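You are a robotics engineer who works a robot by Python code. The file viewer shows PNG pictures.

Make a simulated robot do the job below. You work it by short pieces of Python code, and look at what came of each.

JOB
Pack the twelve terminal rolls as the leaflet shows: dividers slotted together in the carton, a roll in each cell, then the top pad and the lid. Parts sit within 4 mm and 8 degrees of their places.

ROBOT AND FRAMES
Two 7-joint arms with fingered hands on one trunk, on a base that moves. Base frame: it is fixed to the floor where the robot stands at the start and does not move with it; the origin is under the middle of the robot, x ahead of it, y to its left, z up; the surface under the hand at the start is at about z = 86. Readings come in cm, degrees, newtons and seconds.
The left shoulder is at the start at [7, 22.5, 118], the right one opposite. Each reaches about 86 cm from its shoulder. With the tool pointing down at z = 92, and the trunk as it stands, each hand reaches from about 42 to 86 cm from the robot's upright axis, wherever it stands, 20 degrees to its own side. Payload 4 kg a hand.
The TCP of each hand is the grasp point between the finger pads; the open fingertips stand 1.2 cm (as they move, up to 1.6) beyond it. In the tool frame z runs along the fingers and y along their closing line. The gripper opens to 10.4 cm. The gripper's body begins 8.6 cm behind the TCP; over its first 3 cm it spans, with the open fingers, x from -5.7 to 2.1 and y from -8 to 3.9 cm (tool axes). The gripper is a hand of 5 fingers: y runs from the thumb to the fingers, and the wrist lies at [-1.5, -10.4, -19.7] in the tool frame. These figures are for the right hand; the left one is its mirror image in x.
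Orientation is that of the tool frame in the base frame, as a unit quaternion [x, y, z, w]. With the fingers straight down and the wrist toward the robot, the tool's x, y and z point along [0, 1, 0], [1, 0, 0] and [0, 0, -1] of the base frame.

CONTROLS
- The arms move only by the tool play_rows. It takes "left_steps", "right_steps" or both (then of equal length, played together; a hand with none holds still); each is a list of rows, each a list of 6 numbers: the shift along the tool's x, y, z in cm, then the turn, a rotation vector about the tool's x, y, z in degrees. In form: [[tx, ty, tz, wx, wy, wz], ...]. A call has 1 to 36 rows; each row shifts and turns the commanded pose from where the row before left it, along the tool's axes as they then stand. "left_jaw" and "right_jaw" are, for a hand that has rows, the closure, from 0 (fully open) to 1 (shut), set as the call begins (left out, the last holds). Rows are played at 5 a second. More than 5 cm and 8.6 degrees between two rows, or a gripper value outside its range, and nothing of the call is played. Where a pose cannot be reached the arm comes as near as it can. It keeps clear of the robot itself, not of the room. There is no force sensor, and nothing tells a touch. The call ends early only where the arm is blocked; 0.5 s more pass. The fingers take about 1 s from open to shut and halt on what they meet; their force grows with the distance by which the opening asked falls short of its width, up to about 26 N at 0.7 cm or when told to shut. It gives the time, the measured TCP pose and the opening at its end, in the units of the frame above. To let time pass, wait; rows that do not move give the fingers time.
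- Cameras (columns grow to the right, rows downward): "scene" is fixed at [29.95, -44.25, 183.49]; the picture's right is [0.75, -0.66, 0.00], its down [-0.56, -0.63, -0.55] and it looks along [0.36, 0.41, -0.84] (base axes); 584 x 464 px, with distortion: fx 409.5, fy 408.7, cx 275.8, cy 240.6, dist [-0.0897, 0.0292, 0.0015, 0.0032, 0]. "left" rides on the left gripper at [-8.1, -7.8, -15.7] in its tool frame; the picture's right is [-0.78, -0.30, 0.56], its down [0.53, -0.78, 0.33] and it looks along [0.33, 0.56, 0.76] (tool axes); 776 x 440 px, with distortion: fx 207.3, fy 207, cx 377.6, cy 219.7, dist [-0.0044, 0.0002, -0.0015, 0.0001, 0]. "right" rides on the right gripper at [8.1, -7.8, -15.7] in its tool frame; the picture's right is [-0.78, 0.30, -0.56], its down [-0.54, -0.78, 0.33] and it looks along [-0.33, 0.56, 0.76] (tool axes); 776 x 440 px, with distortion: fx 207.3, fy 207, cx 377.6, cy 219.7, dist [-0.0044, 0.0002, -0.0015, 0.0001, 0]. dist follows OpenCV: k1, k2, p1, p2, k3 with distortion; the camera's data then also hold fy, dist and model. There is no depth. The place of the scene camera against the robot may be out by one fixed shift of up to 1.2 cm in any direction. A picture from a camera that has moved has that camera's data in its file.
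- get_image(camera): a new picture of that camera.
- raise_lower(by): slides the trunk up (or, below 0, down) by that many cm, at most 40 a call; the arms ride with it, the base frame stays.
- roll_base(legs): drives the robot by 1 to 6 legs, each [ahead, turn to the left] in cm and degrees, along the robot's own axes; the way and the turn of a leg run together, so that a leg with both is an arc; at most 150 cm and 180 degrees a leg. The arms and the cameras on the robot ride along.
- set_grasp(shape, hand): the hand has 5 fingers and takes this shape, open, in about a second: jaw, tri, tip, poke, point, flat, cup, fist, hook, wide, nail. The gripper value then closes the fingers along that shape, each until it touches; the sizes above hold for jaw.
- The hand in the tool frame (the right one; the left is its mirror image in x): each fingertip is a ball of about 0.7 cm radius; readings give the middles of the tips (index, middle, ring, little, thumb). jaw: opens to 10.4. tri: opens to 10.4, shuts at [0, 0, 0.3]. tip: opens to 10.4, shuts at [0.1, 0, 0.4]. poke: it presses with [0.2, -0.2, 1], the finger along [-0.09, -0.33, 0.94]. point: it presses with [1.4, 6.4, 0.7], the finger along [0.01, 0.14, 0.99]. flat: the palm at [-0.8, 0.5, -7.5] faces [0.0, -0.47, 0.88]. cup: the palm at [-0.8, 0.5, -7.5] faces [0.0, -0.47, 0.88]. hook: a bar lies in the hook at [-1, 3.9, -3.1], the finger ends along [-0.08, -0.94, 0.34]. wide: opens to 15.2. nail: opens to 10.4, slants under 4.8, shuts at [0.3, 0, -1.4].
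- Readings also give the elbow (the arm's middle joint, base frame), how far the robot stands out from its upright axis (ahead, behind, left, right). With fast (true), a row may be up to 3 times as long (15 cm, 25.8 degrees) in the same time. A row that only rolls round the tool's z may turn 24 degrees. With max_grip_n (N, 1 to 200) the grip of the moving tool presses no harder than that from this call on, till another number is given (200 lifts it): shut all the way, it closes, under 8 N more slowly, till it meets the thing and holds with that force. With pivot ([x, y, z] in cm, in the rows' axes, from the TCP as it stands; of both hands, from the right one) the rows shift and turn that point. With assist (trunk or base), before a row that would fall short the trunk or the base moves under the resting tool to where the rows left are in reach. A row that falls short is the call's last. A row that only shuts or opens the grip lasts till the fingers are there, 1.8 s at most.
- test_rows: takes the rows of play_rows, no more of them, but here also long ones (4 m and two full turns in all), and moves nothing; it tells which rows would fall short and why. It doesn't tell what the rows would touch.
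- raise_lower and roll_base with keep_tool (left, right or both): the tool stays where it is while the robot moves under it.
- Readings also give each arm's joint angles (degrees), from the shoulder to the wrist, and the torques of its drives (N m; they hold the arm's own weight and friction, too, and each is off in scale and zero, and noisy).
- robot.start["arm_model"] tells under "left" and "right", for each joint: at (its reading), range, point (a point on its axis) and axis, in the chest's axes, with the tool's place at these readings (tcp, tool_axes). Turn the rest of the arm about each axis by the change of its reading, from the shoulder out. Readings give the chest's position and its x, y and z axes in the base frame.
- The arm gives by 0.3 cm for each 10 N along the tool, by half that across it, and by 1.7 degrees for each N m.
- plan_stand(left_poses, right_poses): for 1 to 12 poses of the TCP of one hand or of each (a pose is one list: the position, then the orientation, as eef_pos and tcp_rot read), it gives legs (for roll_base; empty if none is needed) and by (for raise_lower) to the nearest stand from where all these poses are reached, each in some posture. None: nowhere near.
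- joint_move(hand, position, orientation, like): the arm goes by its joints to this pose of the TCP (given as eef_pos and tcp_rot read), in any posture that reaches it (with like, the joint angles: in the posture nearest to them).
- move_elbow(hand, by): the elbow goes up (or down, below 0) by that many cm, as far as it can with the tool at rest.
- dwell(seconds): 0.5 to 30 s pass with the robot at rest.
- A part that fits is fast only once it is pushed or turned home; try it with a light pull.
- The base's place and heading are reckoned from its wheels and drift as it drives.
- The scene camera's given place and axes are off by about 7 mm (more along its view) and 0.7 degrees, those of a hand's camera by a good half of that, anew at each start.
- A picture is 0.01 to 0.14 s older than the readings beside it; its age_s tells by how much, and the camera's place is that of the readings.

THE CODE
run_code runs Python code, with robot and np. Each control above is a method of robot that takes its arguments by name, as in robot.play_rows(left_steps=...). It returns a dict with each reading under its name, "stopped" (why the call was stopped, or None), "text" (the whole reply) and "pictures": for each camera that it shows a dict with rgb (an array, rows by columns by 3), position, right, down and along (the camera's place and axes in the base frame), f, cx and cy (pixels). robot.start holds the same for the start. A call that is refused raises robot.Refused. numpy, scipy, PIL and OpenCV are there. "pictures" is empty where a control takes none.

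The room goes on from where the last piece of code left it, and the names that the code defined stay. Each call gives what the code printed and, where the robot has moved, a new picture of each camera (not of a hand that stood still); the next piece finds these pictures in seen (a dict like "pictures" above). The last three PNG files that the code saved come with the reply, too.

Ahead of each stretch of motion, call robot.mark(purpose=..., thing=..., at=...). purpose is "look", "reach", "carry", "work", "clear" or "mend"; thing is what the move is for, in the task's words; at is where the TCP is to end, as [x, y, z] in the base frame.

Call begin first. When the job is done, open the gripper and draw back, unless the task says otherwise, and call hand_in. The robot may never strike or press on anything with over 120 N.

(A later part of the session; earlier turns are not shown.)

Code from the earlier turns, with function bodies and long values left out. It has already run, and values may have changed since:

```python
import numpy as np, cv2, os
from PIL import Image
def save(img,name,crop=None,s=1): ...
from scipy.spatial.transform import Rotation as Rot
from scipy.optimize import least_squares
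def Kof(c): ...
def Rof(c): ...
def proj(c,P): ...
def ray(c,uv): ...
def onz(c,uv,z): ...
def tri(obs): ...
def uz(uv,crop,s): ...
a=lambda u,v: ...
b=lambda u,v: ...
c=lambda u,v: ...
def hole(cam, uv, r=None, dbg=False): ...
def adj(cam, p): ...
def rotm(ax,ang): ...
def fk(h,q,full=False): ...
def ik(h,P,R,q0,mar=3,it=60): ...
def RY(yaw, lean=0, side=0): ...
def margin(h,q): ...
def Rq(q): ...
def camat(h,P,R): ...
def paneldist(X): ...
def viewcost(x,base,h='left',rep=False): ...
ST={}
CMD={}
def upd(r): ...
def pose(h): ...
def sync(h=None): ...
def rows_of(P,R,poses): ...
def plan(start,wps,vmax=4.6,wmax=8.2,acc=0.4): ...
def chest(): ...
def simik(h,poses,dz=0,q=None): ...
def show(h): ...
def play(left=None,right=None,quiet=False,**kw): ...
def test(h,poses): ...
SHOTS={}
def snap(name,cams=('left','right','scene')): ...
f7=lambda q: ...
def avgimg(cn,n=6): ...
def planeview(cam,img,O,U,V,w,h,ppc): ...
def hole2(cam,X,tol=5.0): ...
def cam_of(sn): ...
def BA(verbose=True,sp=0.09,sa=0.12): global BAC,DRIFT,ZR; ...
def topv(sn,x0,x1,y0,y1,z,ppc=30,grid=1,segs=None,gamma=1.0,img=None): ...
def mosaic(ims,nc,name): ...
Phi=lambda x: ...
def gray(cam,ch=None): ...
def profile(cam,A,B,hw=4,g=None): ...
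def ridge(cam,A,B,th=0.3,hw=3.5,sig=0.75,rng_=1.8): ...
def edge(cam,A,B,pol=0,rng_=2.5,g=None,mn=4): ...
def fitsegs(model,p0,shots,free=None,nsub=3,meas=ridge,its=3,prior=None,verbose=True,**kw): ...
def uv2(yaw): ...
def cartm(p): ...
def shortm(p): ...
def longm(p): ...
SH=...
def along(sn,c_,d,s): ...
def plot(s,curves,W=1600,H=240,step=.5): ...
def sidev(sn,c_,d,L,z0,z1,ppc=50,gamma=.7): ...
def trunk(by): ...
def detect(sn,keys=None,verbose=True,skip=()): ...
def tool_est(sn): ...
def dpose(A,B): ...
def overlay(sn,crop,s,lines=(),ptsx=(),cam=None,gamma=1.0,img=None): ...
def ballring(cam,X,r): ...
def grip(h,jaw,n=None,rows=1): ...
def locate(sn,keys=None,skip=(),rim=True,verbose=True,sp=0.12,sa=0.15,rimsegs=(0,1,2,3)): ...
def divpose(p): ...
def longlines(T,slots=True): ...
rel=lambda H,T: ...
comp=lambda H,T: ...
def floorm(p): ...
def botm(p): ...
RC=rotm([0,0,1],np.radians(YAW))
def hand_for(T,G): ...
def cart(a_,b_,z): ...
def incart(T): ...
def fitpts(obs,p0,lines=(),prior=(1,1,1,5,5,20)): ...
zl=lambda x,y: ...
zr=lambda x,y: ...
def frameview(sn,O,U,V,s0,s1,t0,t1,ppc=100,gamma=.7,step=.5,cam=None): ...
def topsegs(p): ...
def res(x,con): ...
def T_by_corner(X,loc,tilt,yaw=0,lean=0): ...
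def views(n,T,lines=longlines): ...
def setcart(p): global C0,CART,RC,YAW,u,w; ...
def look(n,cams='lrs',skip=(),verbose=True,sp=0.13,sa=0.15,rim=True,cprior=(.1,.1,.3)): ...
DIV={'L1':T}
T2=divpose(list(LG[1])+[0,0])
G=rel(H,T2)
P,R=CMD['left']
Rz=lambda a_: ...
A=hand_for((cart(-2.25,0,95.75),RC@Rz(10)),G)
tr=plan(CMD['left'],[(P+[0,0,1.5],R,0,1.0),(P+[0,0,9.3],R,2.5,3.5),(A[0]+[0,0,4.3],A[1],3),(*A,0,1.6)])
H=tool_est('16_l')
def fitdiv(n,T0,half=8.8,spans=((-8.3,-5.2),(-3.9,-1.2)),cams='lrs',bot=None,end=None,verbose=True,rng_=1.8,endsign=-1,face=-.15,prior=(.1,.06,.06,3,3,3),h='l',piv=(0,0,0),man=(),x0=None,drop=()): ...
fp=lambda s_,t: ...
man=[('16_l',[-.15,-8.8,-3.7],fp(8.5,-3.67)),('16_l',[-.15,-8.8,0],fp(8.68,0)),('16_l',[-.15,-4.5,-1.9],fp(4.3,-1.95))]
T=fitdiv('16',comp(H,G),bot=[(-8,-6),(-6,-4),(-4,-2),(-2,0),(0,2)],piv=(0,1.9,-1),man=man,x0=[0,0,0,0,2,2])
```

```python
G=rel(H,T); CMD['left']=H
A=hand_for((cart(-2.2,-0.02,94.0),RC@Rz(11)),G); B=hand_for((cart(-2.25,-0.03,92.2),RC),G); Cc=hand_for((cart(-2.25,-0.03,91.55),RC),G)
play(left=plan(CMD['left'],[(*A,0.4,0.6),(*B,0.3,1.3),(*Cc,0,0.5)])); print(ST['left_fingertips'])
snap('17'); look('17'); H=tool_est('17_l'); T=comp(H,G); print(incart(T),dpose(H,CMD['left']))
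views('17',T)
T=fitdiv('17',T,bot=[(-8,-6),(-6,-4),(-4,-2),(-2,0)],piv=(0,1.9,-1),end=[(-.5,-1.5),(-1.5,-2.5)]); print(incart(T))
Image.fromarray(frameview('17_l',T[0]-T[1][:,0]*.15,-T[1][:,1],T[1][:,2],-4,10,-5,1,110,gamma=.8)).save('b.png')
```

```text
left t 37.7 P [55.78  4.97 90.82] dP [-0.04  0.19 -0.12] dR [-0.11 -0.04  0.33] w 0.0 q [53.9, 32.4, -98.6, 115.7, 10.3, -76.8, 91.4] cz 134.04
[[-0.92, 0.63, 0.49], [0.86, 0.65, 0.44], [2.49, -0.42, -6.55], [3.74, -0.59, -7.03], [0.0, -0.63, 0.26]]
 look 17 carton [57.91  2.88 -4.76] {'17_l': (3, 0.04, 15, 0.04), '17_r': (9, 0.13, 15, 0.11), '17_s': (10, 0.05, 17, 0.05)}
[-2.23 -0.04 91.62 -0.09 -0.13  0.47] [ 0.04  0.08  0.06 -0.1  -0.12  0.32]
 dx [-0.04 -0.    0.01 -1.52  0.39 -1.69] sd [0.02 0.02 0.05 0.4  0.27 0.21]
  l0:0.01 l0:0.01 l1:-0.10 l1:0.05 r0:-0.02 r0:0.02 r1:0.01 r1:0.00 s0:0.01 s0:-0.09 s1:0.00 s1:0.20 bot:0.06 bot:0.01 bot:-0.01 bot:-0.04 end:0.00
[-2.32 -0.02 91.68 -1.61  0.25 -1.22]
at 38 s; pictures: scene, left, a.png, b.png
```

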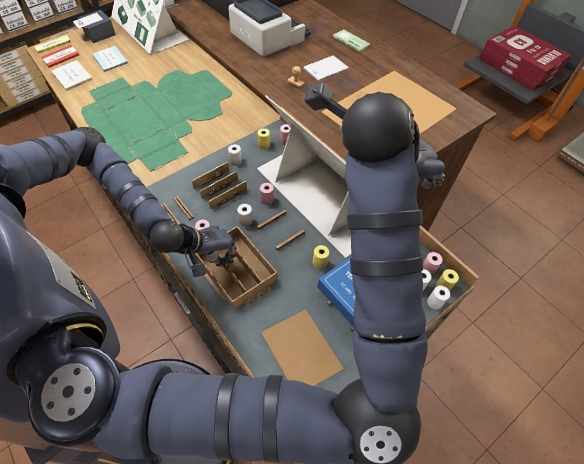

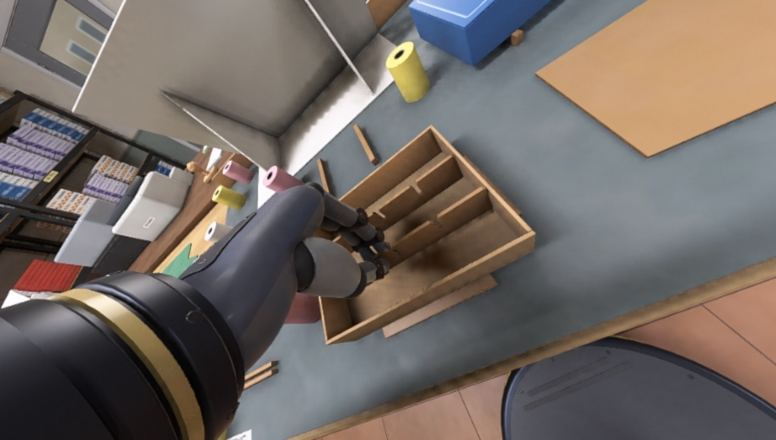

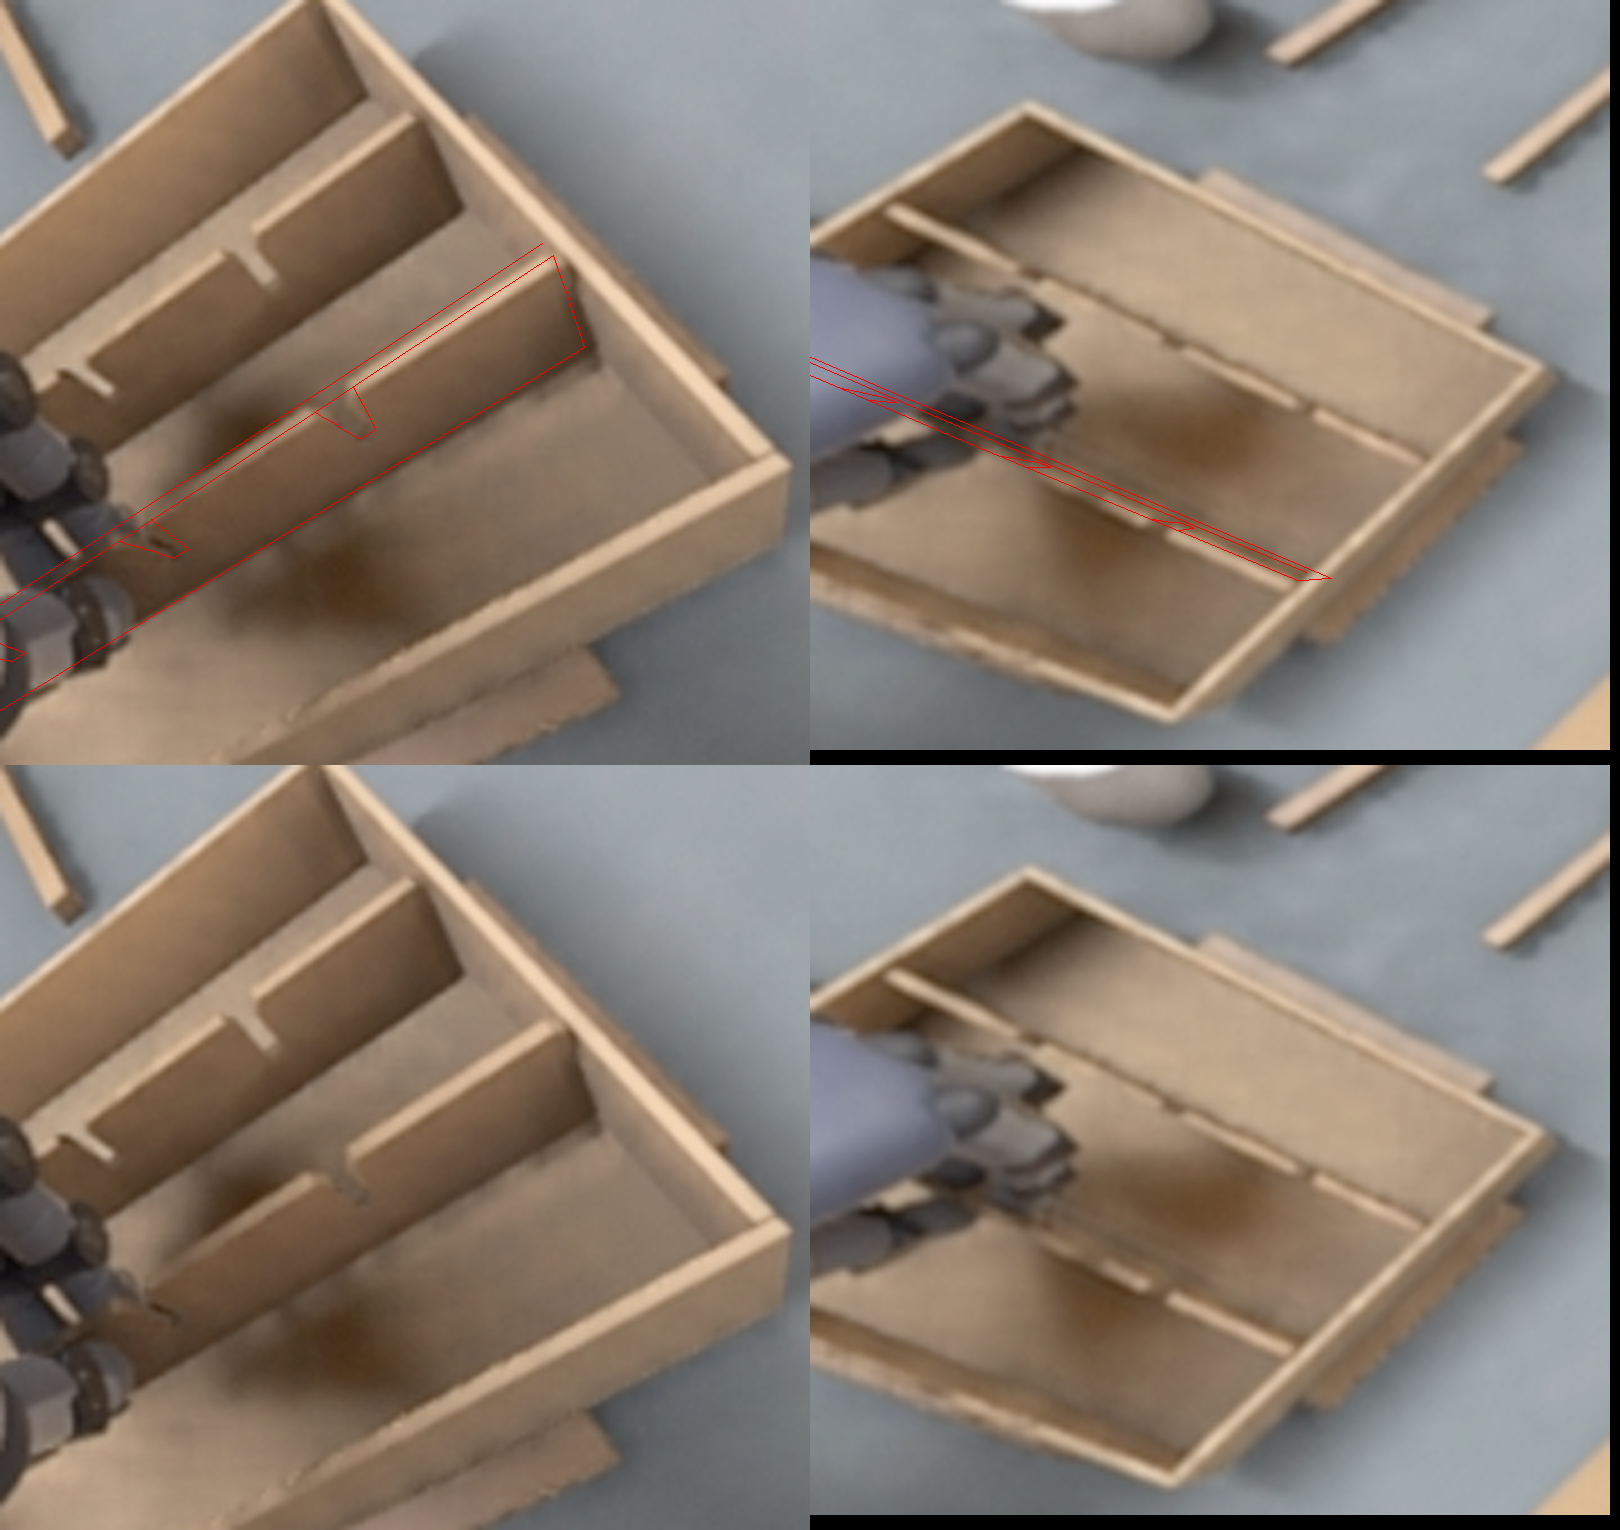

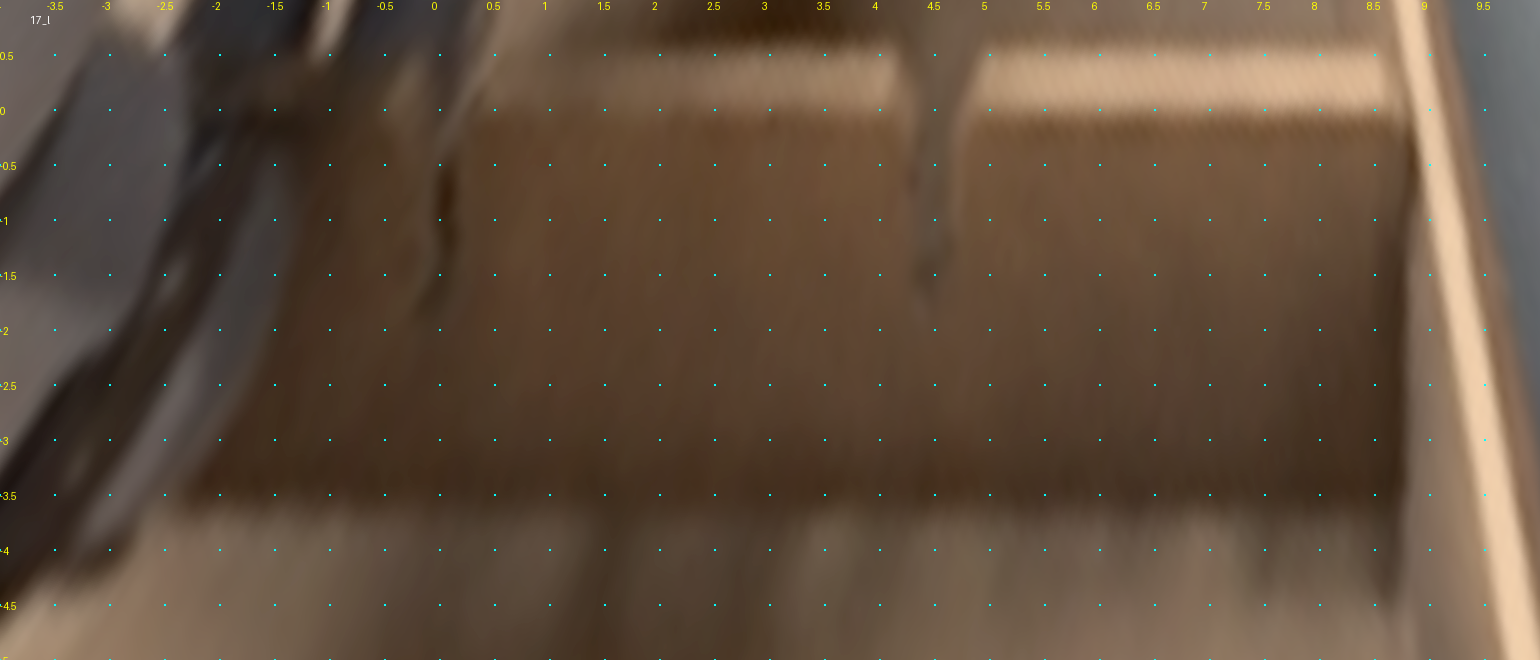

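```python
FULL=((-8.3,-5.2),(-3.9,-.6),(.6,3.9),(5.1,8.3))
DIV['L1']=fitdiv('17',DIV['L1'],spans=FULL,prior=(.3,.01,.03,.01,.01,3)); print(incart(DIV['L1']))
G=rel(H,T); CMD['left']=H
A=hand_for((cart(-2.23,-0.06,91.45),RC),G); B=hand_for((cart(-2.23,-0.06,91.19),RC),G)
play(left=plan(CMD['left'],[(*A,0.1,0.4),(*B,0,0.3)])); print(ST['left_fingertips'],ST['left_joint torques'])
snap('18'); look('18'); H=tool_est('18_l'); T=comp(H,G); print(incart(T),dpose(H,CMD['left']))
T=fitdiv('18',T,bot=[(-8,-6),(-6,-4),(-4,-2),(-2,0)],piv=(0,1.9,-1),end=[(-.5,-1.5),(-1.5,-2.5)]); print(incart(T))
views('18',T)
```

```text
dx [ 0.02 -0.    0.04  0.   -0.   -0.12] sd [0.01 0.01 0.02 0.01 0.01 0.1 ]
  l0:0.05 l0:0.05 l1:0.00 l1:0.05 l2:-0.15 l3:-0.20 r0:-0.10 r0:0.00 r1:0.05 r1:0.15 r2:0.40 r2:0.25 r3:-0.10 r3:-0.05 s0:-0.10 s0:-0.15 s1:-0.20 s1:-0.10 s2:-0.25 s3:0.15 s3:1.35
[ 2.3  -0.15 91.26 -0.13  0.21 -0.33]
left t 38.9 P [56.04  4.94 90.44] dP [ 0.12  0.11 -0.13] dR [-0.17  0.06 -0.14] w 0.0 q [54.3, 30.8, -99.7, 114.4, 10.1, -78.5, 92.4] cz 134.29
[[-0.92, 0.63, 0.49], [0.86, 0.65, 0.44], [2.49, -0.42, -6.55], [3.74, -0.59, -7.03], [0.0, -0.63, 0.26]] [10.16, 1.06, 4.77, 4.03, -0.55, 0.09, -0.05]
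 look 18 carton [57.91  2.87 -4.65] {'18_l': (3, 0.1, 15, 0.04), '18_r': (9, 0.05, 15, 0.09), '18_s': (10, 0.05, 17, 0.05)}
[-2.19 -0.05 91.24 -0.13  0.09 -0.31] [ 0.06 -0.01  0.05 -0.12  0.1  -0.19]
 dx [ 0.01  0.    0.02  0.16 -0.06 -0.02] sd [0.03 0.01 0.05 0.42 0.37 0.26]
  l0:-0.03 l0:0.01 l1:-0.06 l1:0.03 r0:-0.03 r0:-0.04 r1:0.10 s0:-0.04 s0:-0.10 s1:0.05 s1:0.29 bot:0.09 bot:0.20 bot:-0.61 end:-0.01 end:0.01
[-2.18 -0.05 91.26  0.03  0.03 -0.33]
at 39 s; pictures: scene, left, a.png
```

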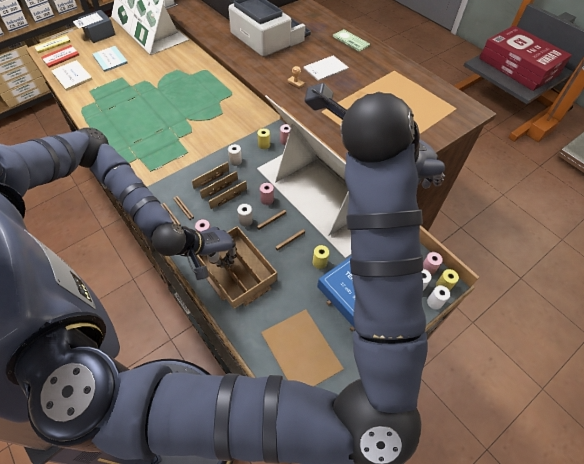

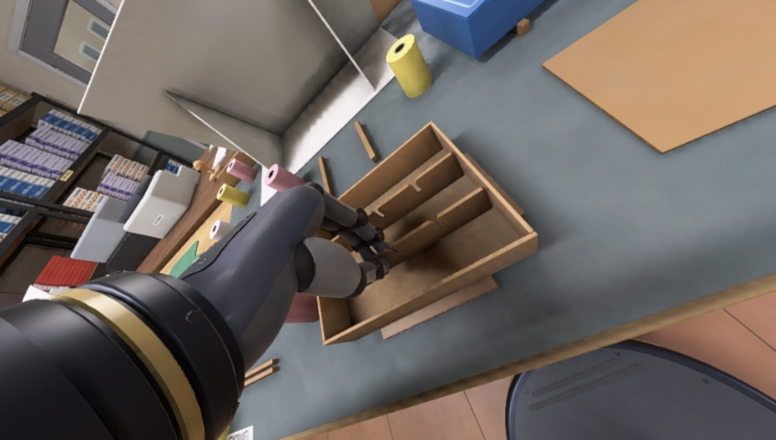

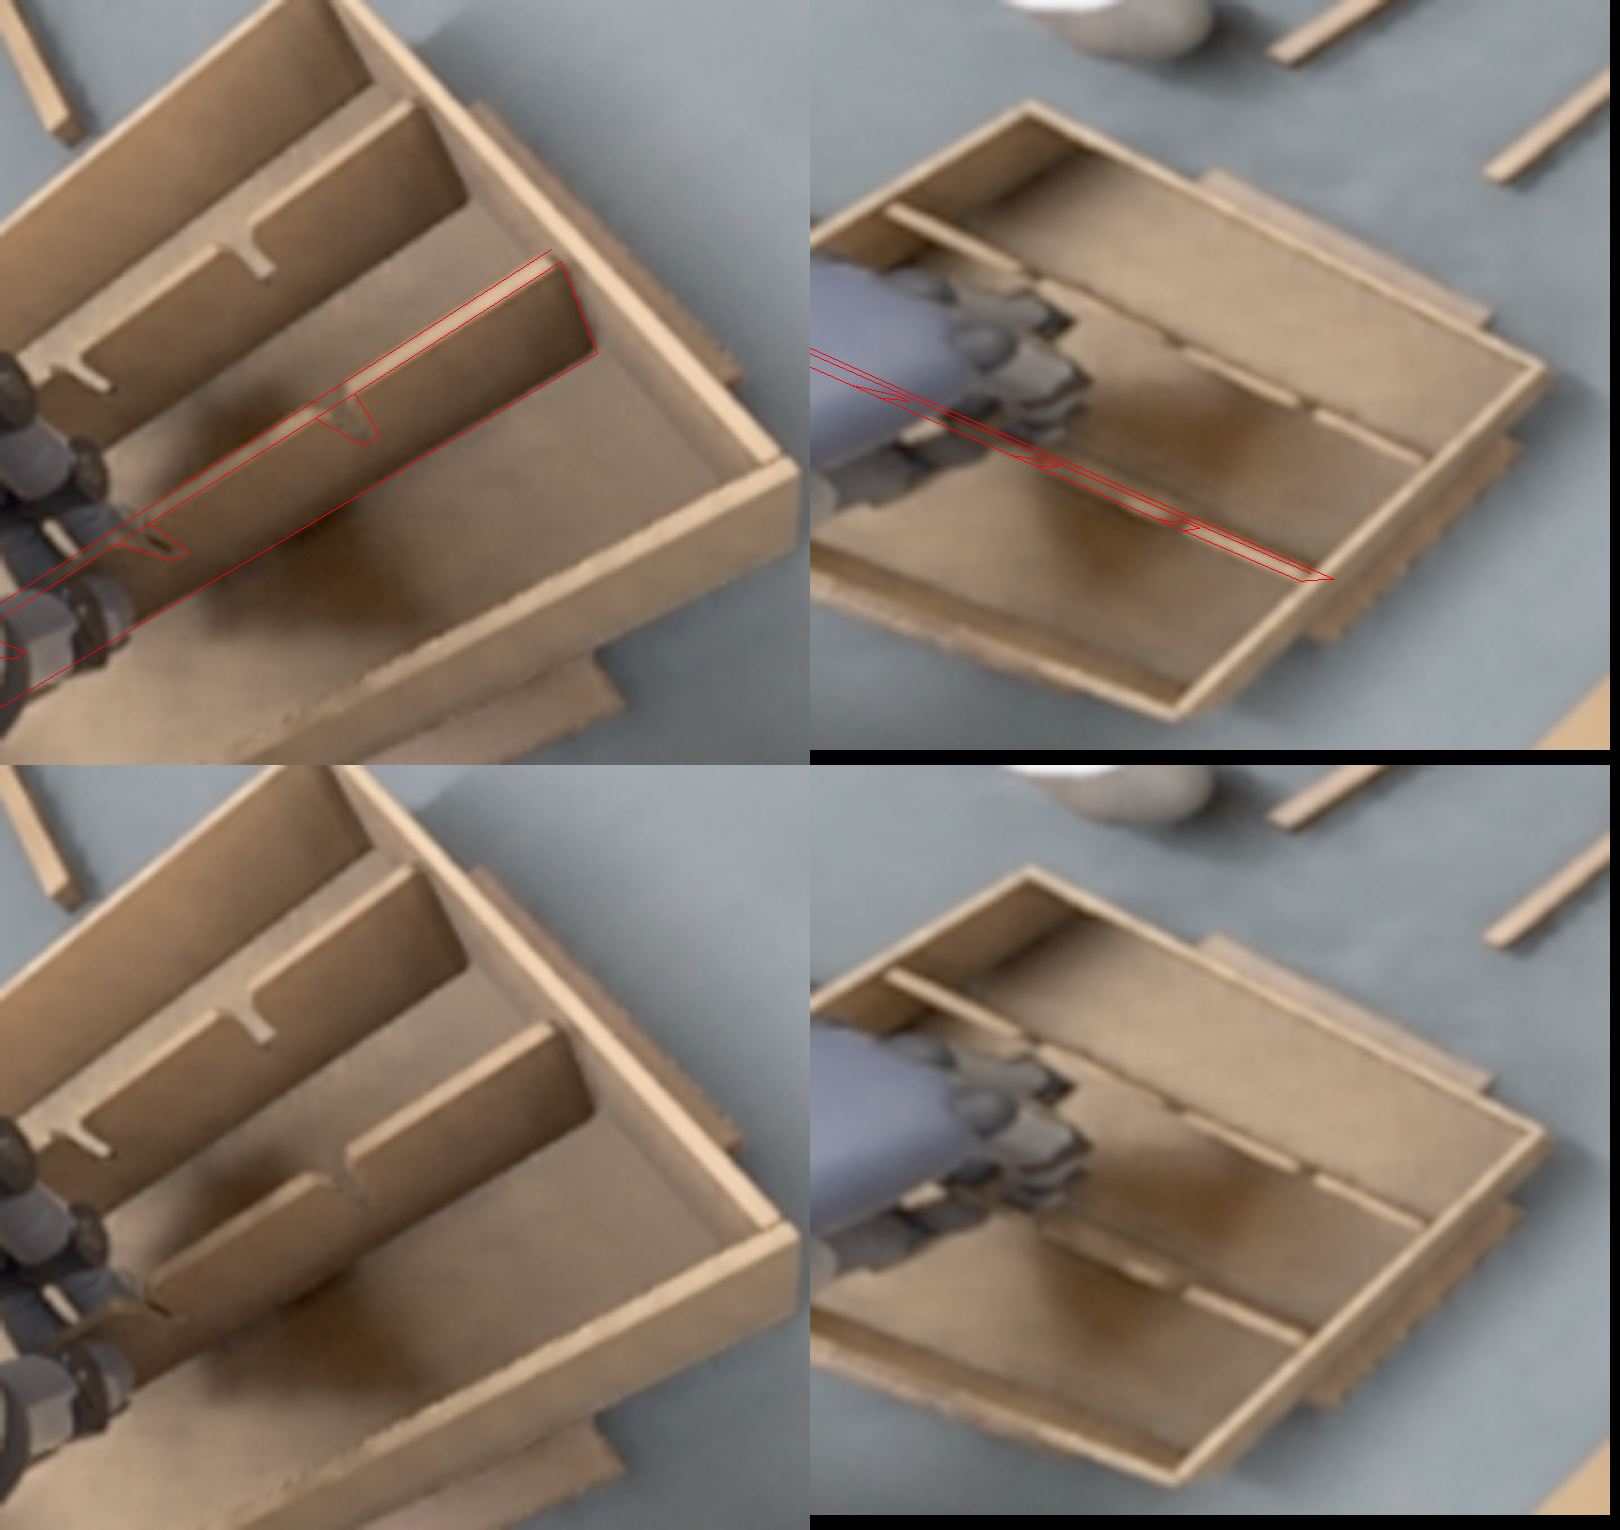

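```python
robot.mark(purpose='clear',thing='long divider',at=[float(x) for x in CMD['left'][0]+[0,0,6]])
grip('left',0.87)
T18=T
snap('19'); look('19')
T=fitdiv('19',T18,bot=[(-8,-6),(-6,-4),(-4,-2),(-2,0)],prior=(.3,.1,.03,.3,4,3),end=[(-.5,-1.5),(-1.5,-2.5)],drop=[('s',1)]); print(incart(T)); views('19',T)
DIV['L2']=T
```

```text
left t 40.4 P [55.87  4.96 90.4 ] dP [-0.05  0.13 -0.17] dR [-0.16  0.22 -0.3 ] w 1.1 q [54.2, 30.8, -99.7, 114.3, 10.0, -78.4, 92.4] cz 134.28
  tips [-0.9, 1.34, 0.35] [0.76, 1.43, 0.45] [0.03, -1.52, 0.29]
 look 19 carton [57.92  2.88 -4.67] {'19_l': (3, 0.13, 15, 0.04), '19_r': (9, 0.07, 15, 0.1), '19_s': (10, 0.06, 18, 0.05)}
 dx [ 0.    0.02  0.    0.02 -0.23 -0.13] sd [0.02 0.02 0.02 0.23 0.37 0.2 ]
  l0:-0.05 l0:0.00 l1:0.00 l1:0.05 r0:-0.06 r0:-0.01 r1:0.09 r1:-0.00 s0:-0.00 s0:-0.05 bot:0.07 bot:0.22 bot:-0.50 end:-0.05 end:0.04
[-2.18 -0.05 91.26  0.04 -0.21 -0.44]
at 40 s; pictures: scene, left, a.png
```

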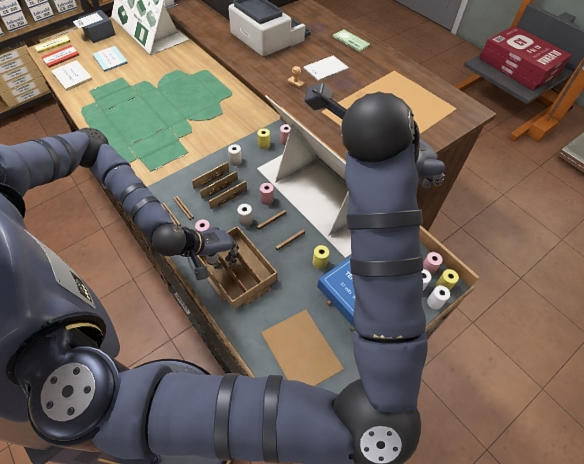

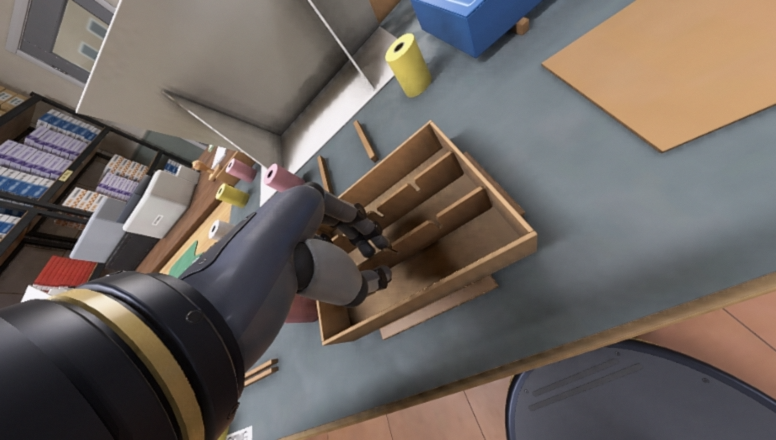

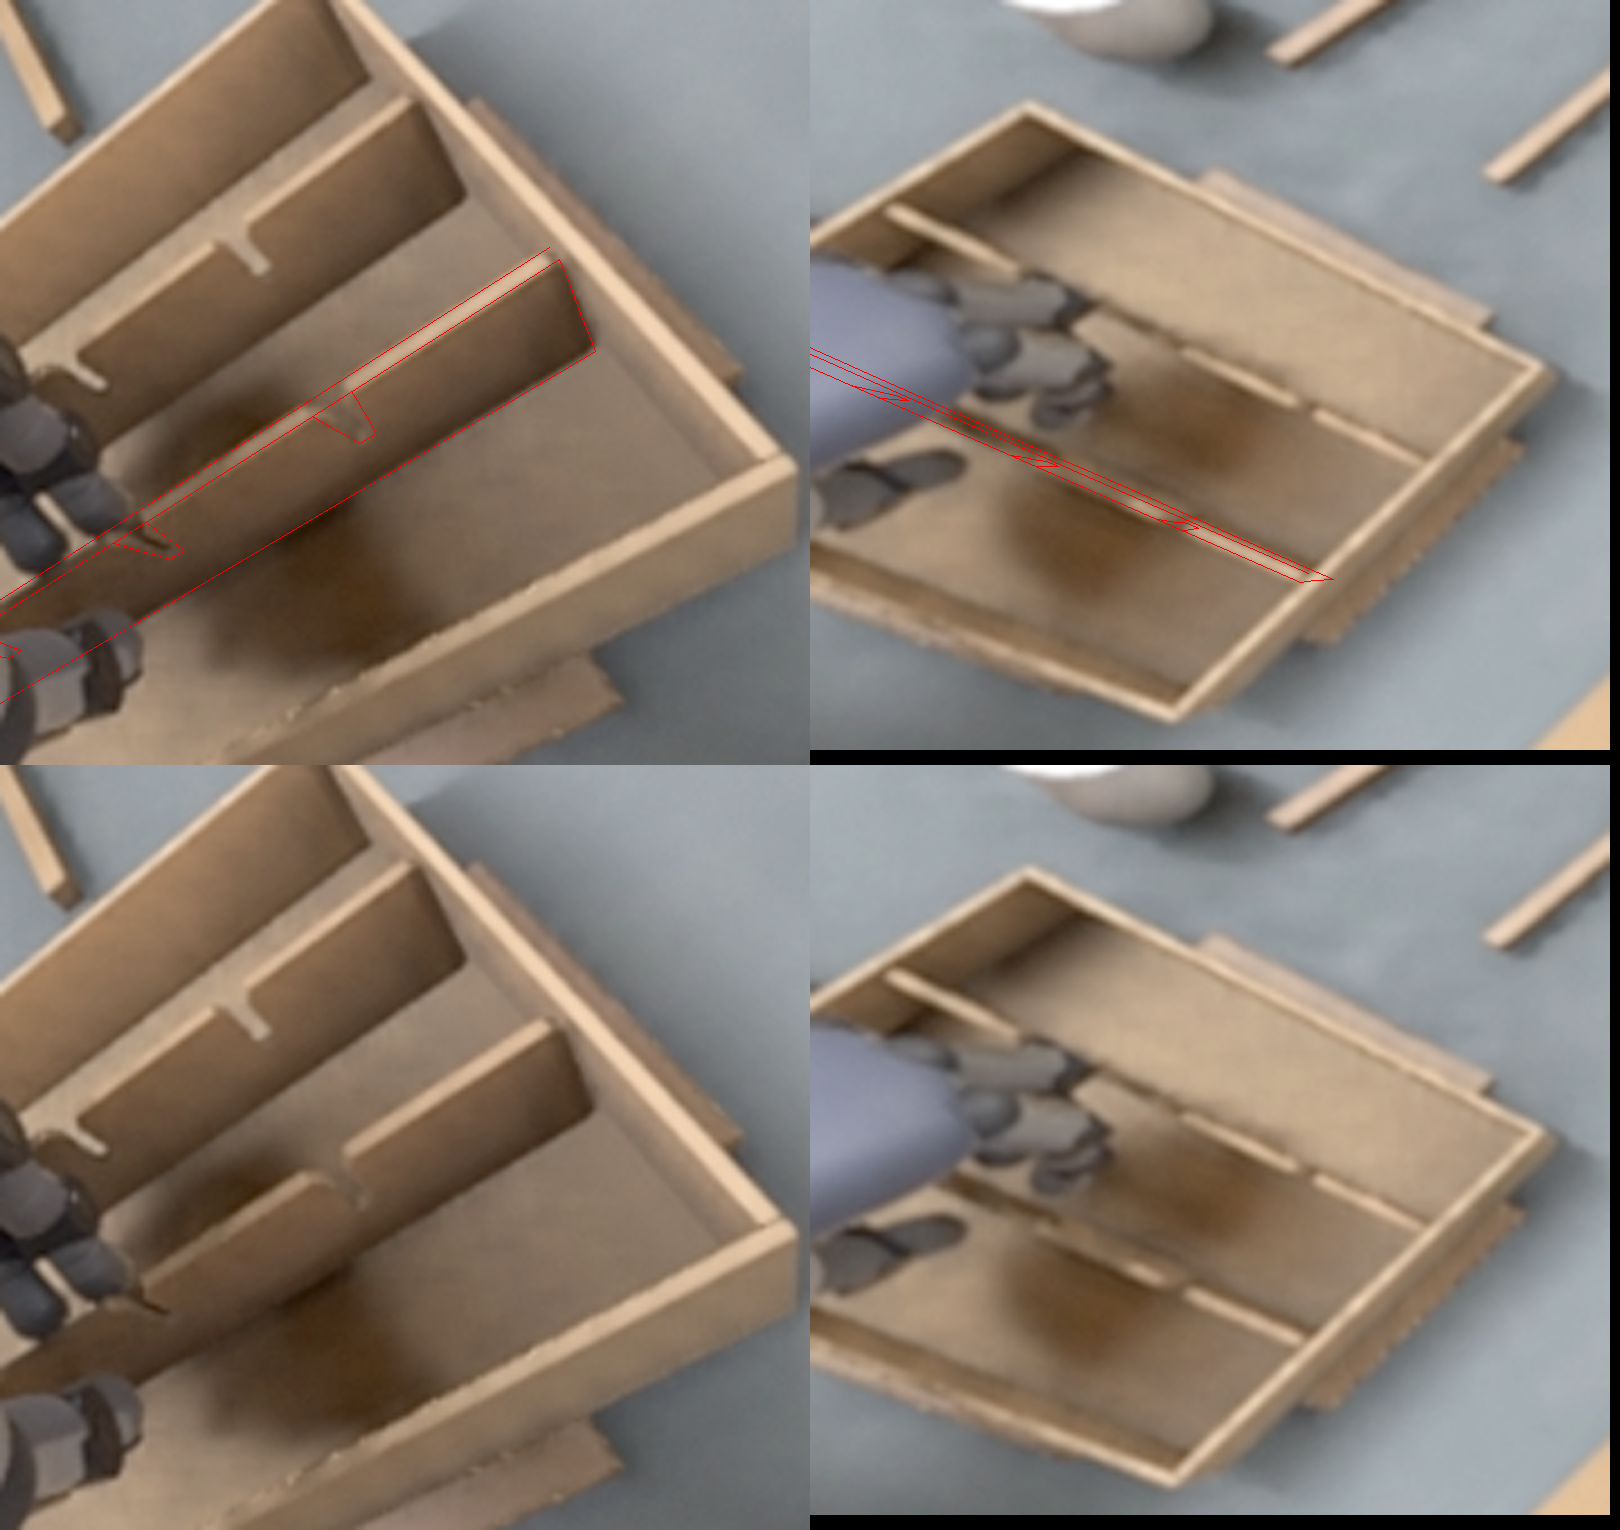

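```python
for p in SH: p[2]=90.95
SH=[fitsegs(shortm,p,['0_l','1_r','2_l','3_l','2_s','4_l','5_l','6_l','14_l'],free=[1,2,3]) for p in SH]
ims=[]
for p in SH:
    u7,w7=uv2(p[3]); ims+=[frameview(sn,p[:3],u7,w7,-7.5,7.5,-.7,.7,100) for sn in ['3_l','5_l','6_l']]
mosaic(ims,1,'a.png')
P,R=CMD['left']
for p in SH:
    Pg=p[:3]-[0,0,.6]; Rg=RY(p[3]-90)
    tr=plan(CMD['left'],[(P+[0,0,2.6],R,0,1.3),(P+[0,0,7],R,2.5,3.5),(Pg+[0,0,7],Rg,3),(Pg+[0,0,2.6],Rg,0,3),(Pg,Rg,0,1.2)])
    print(len(tr),simik('left',tr),test('left',tr)[:200])
```

```text
p [71.53 23.75 90.97 -4.61] sd [0.01 0.04 0.12] n 27 med|r| 0.05
p [71.93 28.71 90.97 -4.67] sd [0.02 0.05 0.13] n 27 med|r| 0.01
p [72.33 33.67 90.97 -4.73] sd [0.03 0.05 0.16] n 25 med|r| 0.0
19 (array([ 68.68,  34.15, -97.27,  47.63, 131.05, -63.47, -98.85]), np.float64(0.01), np.float64(20.8)) every row is in reach
left fingertips at the last pose, as now bent (base frame): [[70.5, 22.5, 89.8], [72.2, 22.4, 89.8], [74.1, 24.3, 95.9], [75.3, 24.3, 96.6], [71.6, 25.3, 89.9]]
19 (array([  68.2 ,   34.44,  -96.74,   38.9 ,  133.5 ,  -69.45, -106.22]), np.float64(0.02), np.float64(20.6)) every row is in reach
left fingertips at the last pose, as now bent (base frame): [[70.9, 27.5, 89.8], [72.6, 27.3, 89.8], [74.5, 29.3, 95.9], [75.7, 29.3, 96.6], [72.0, 30.3, 89.9]]
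19 (array([  67.35,   30.83,  -96.18,   22.62,  135.89,  -78.21, -115.74]), np.float64(0.01), np.float64(20.5)) every row is in reach
left fingertips at the last pose, as now bent (base frame): [[71.3, 32.4, 89.8], [73.0, 32.3, 89.8], [74.9, 34.2, 95.9], [76.1, 34.2, 96.6], [72.4, 35.2, 89.9]]
at 40 s; pictures: scene, a.png
```

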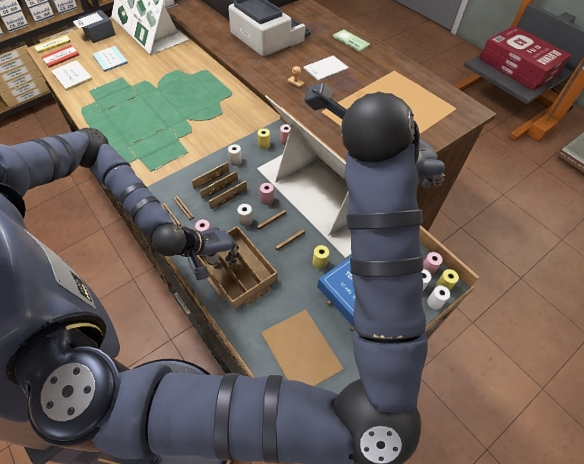

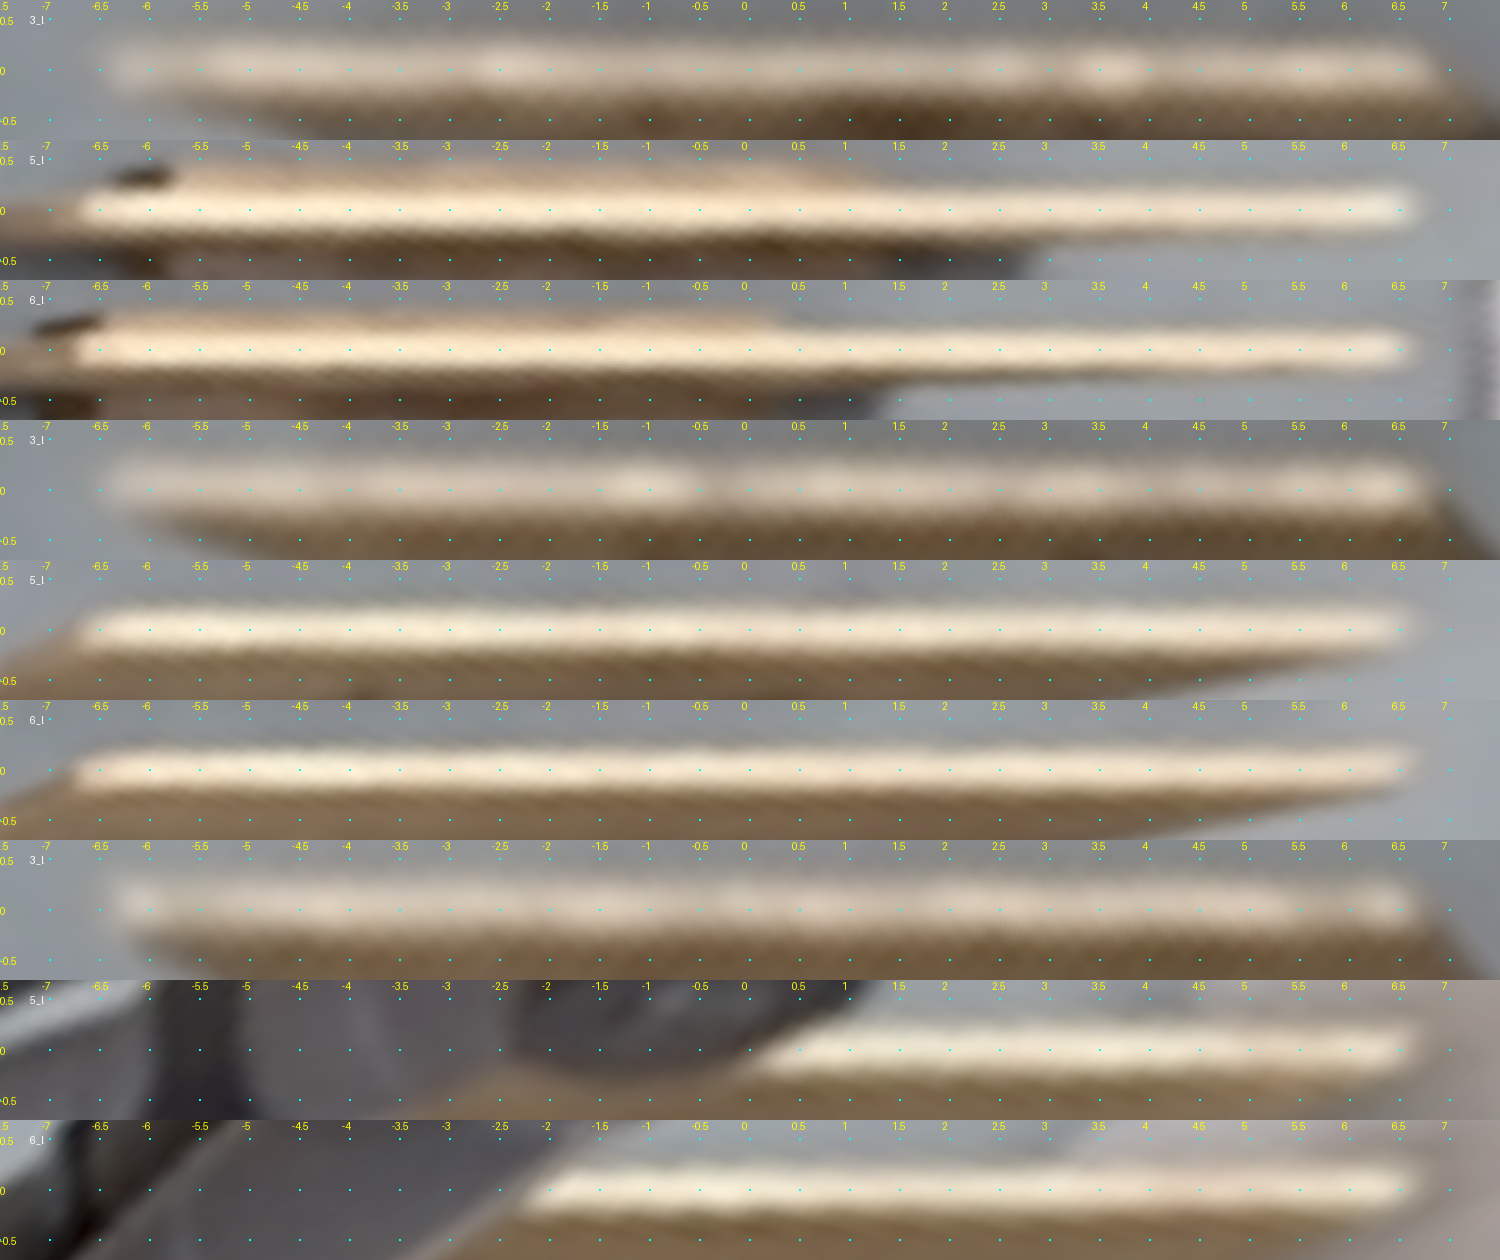

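```python
def Tshort(p): return np.array(p[:3]),Rz(p[3]-90)   # x: normal (toward -w), y: along (+u)
def shortlines(T):
    c_,R=T; f=lambda x,y,z:c_+R@[x,y,z]; L=6.55; o=[]
    for sx in(-.15,.15): o.append([f(sx,-L,0),f(sx,L,0)])
    o.append([f(-.15,-L,0),f(-.15,-L,-3.7),f(-.15,L,-3.7),f(-.15,L,0)])
    for y in(-2.25,2.25): o.append([f(-.15,y-.2,-3.7),f(-.15,y-.2,-1.8),f(-.15,y+.2,-1.8),f(-.15,y+.2,-3.7)])
    return o
def to_short(i,n):
    p=SH[i]; P,R=CMD['left']; Pg=p[:3]-[0,0,.6]; Rg=RY(p[3]-90)
    tr=plan(CMD['left'],[(P+[0,0,2.6],R,0,1.3),(P+[0,0,7],R,2.5,3.5),(Pg+[0,0,7],Rg,3),(Pg+[0,0,2.6],Rg,0,3),(Pg,Rg,0,1.2)])
    robot.mark(purpose='reach',thing='short divider',at=[float(x) for x in Pg])
    play(left=tr,left_jaw=0.85)
    snap(n); look(n); H=tool_est(n+'_l'); print(dpose(H,CMD['left'])); T=Tshort(p); print(rel(H,T)[0])
    for k in('L1','L2'):
        DIV[k]=fitdiv(n,DIV[k],cams='rs',spans=FULL,prior=(.3,.01,.01,.01,.01,3),verbose=False); print(k,incart(DIV[k]))
    mosaic([overlay(n+'_l',(330,170,510,320),6,shortlines(T),gamma=.7),frameview(n+'_l',T[0]-T[1][:,0]*.15,-T[1][:,1],T[1][:,2],-3,7.5,-5,1,100,gamma=.7)],1,'a.png')
    return H,T
H,T=to_short(0,'20')
```

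```text
left t 44.6 P [71.46 23.81 90.23] dP [-0.07  0.06 -0.14] dR [ 0.12  0.11 -0.21] w 1.3 q [67.9, 34.1, -95.6, 47.4, 129.5, -64.1, -98.5] cz 134.14
 look 20 carton [57.92  2.89 -4.66] {'20_l': (3, 0.04, 19, 0.01), '20_r': (9, 0.13, 16, 0.07), '20_s': (10, 0.05, 20, 0.05)}
[-0.15  0.05 -0.03  0.16  0.04 -0.23]
[ 0.15  0.03 -0.63]
L1 [ 2.3  -0.17 91.27 -0.13  0.21 -0.35]
L2 [-2.18 -0.05 91.26  0.04 -0.21 -0.28]
at 45 s; pictures: scene, left, a.png
```

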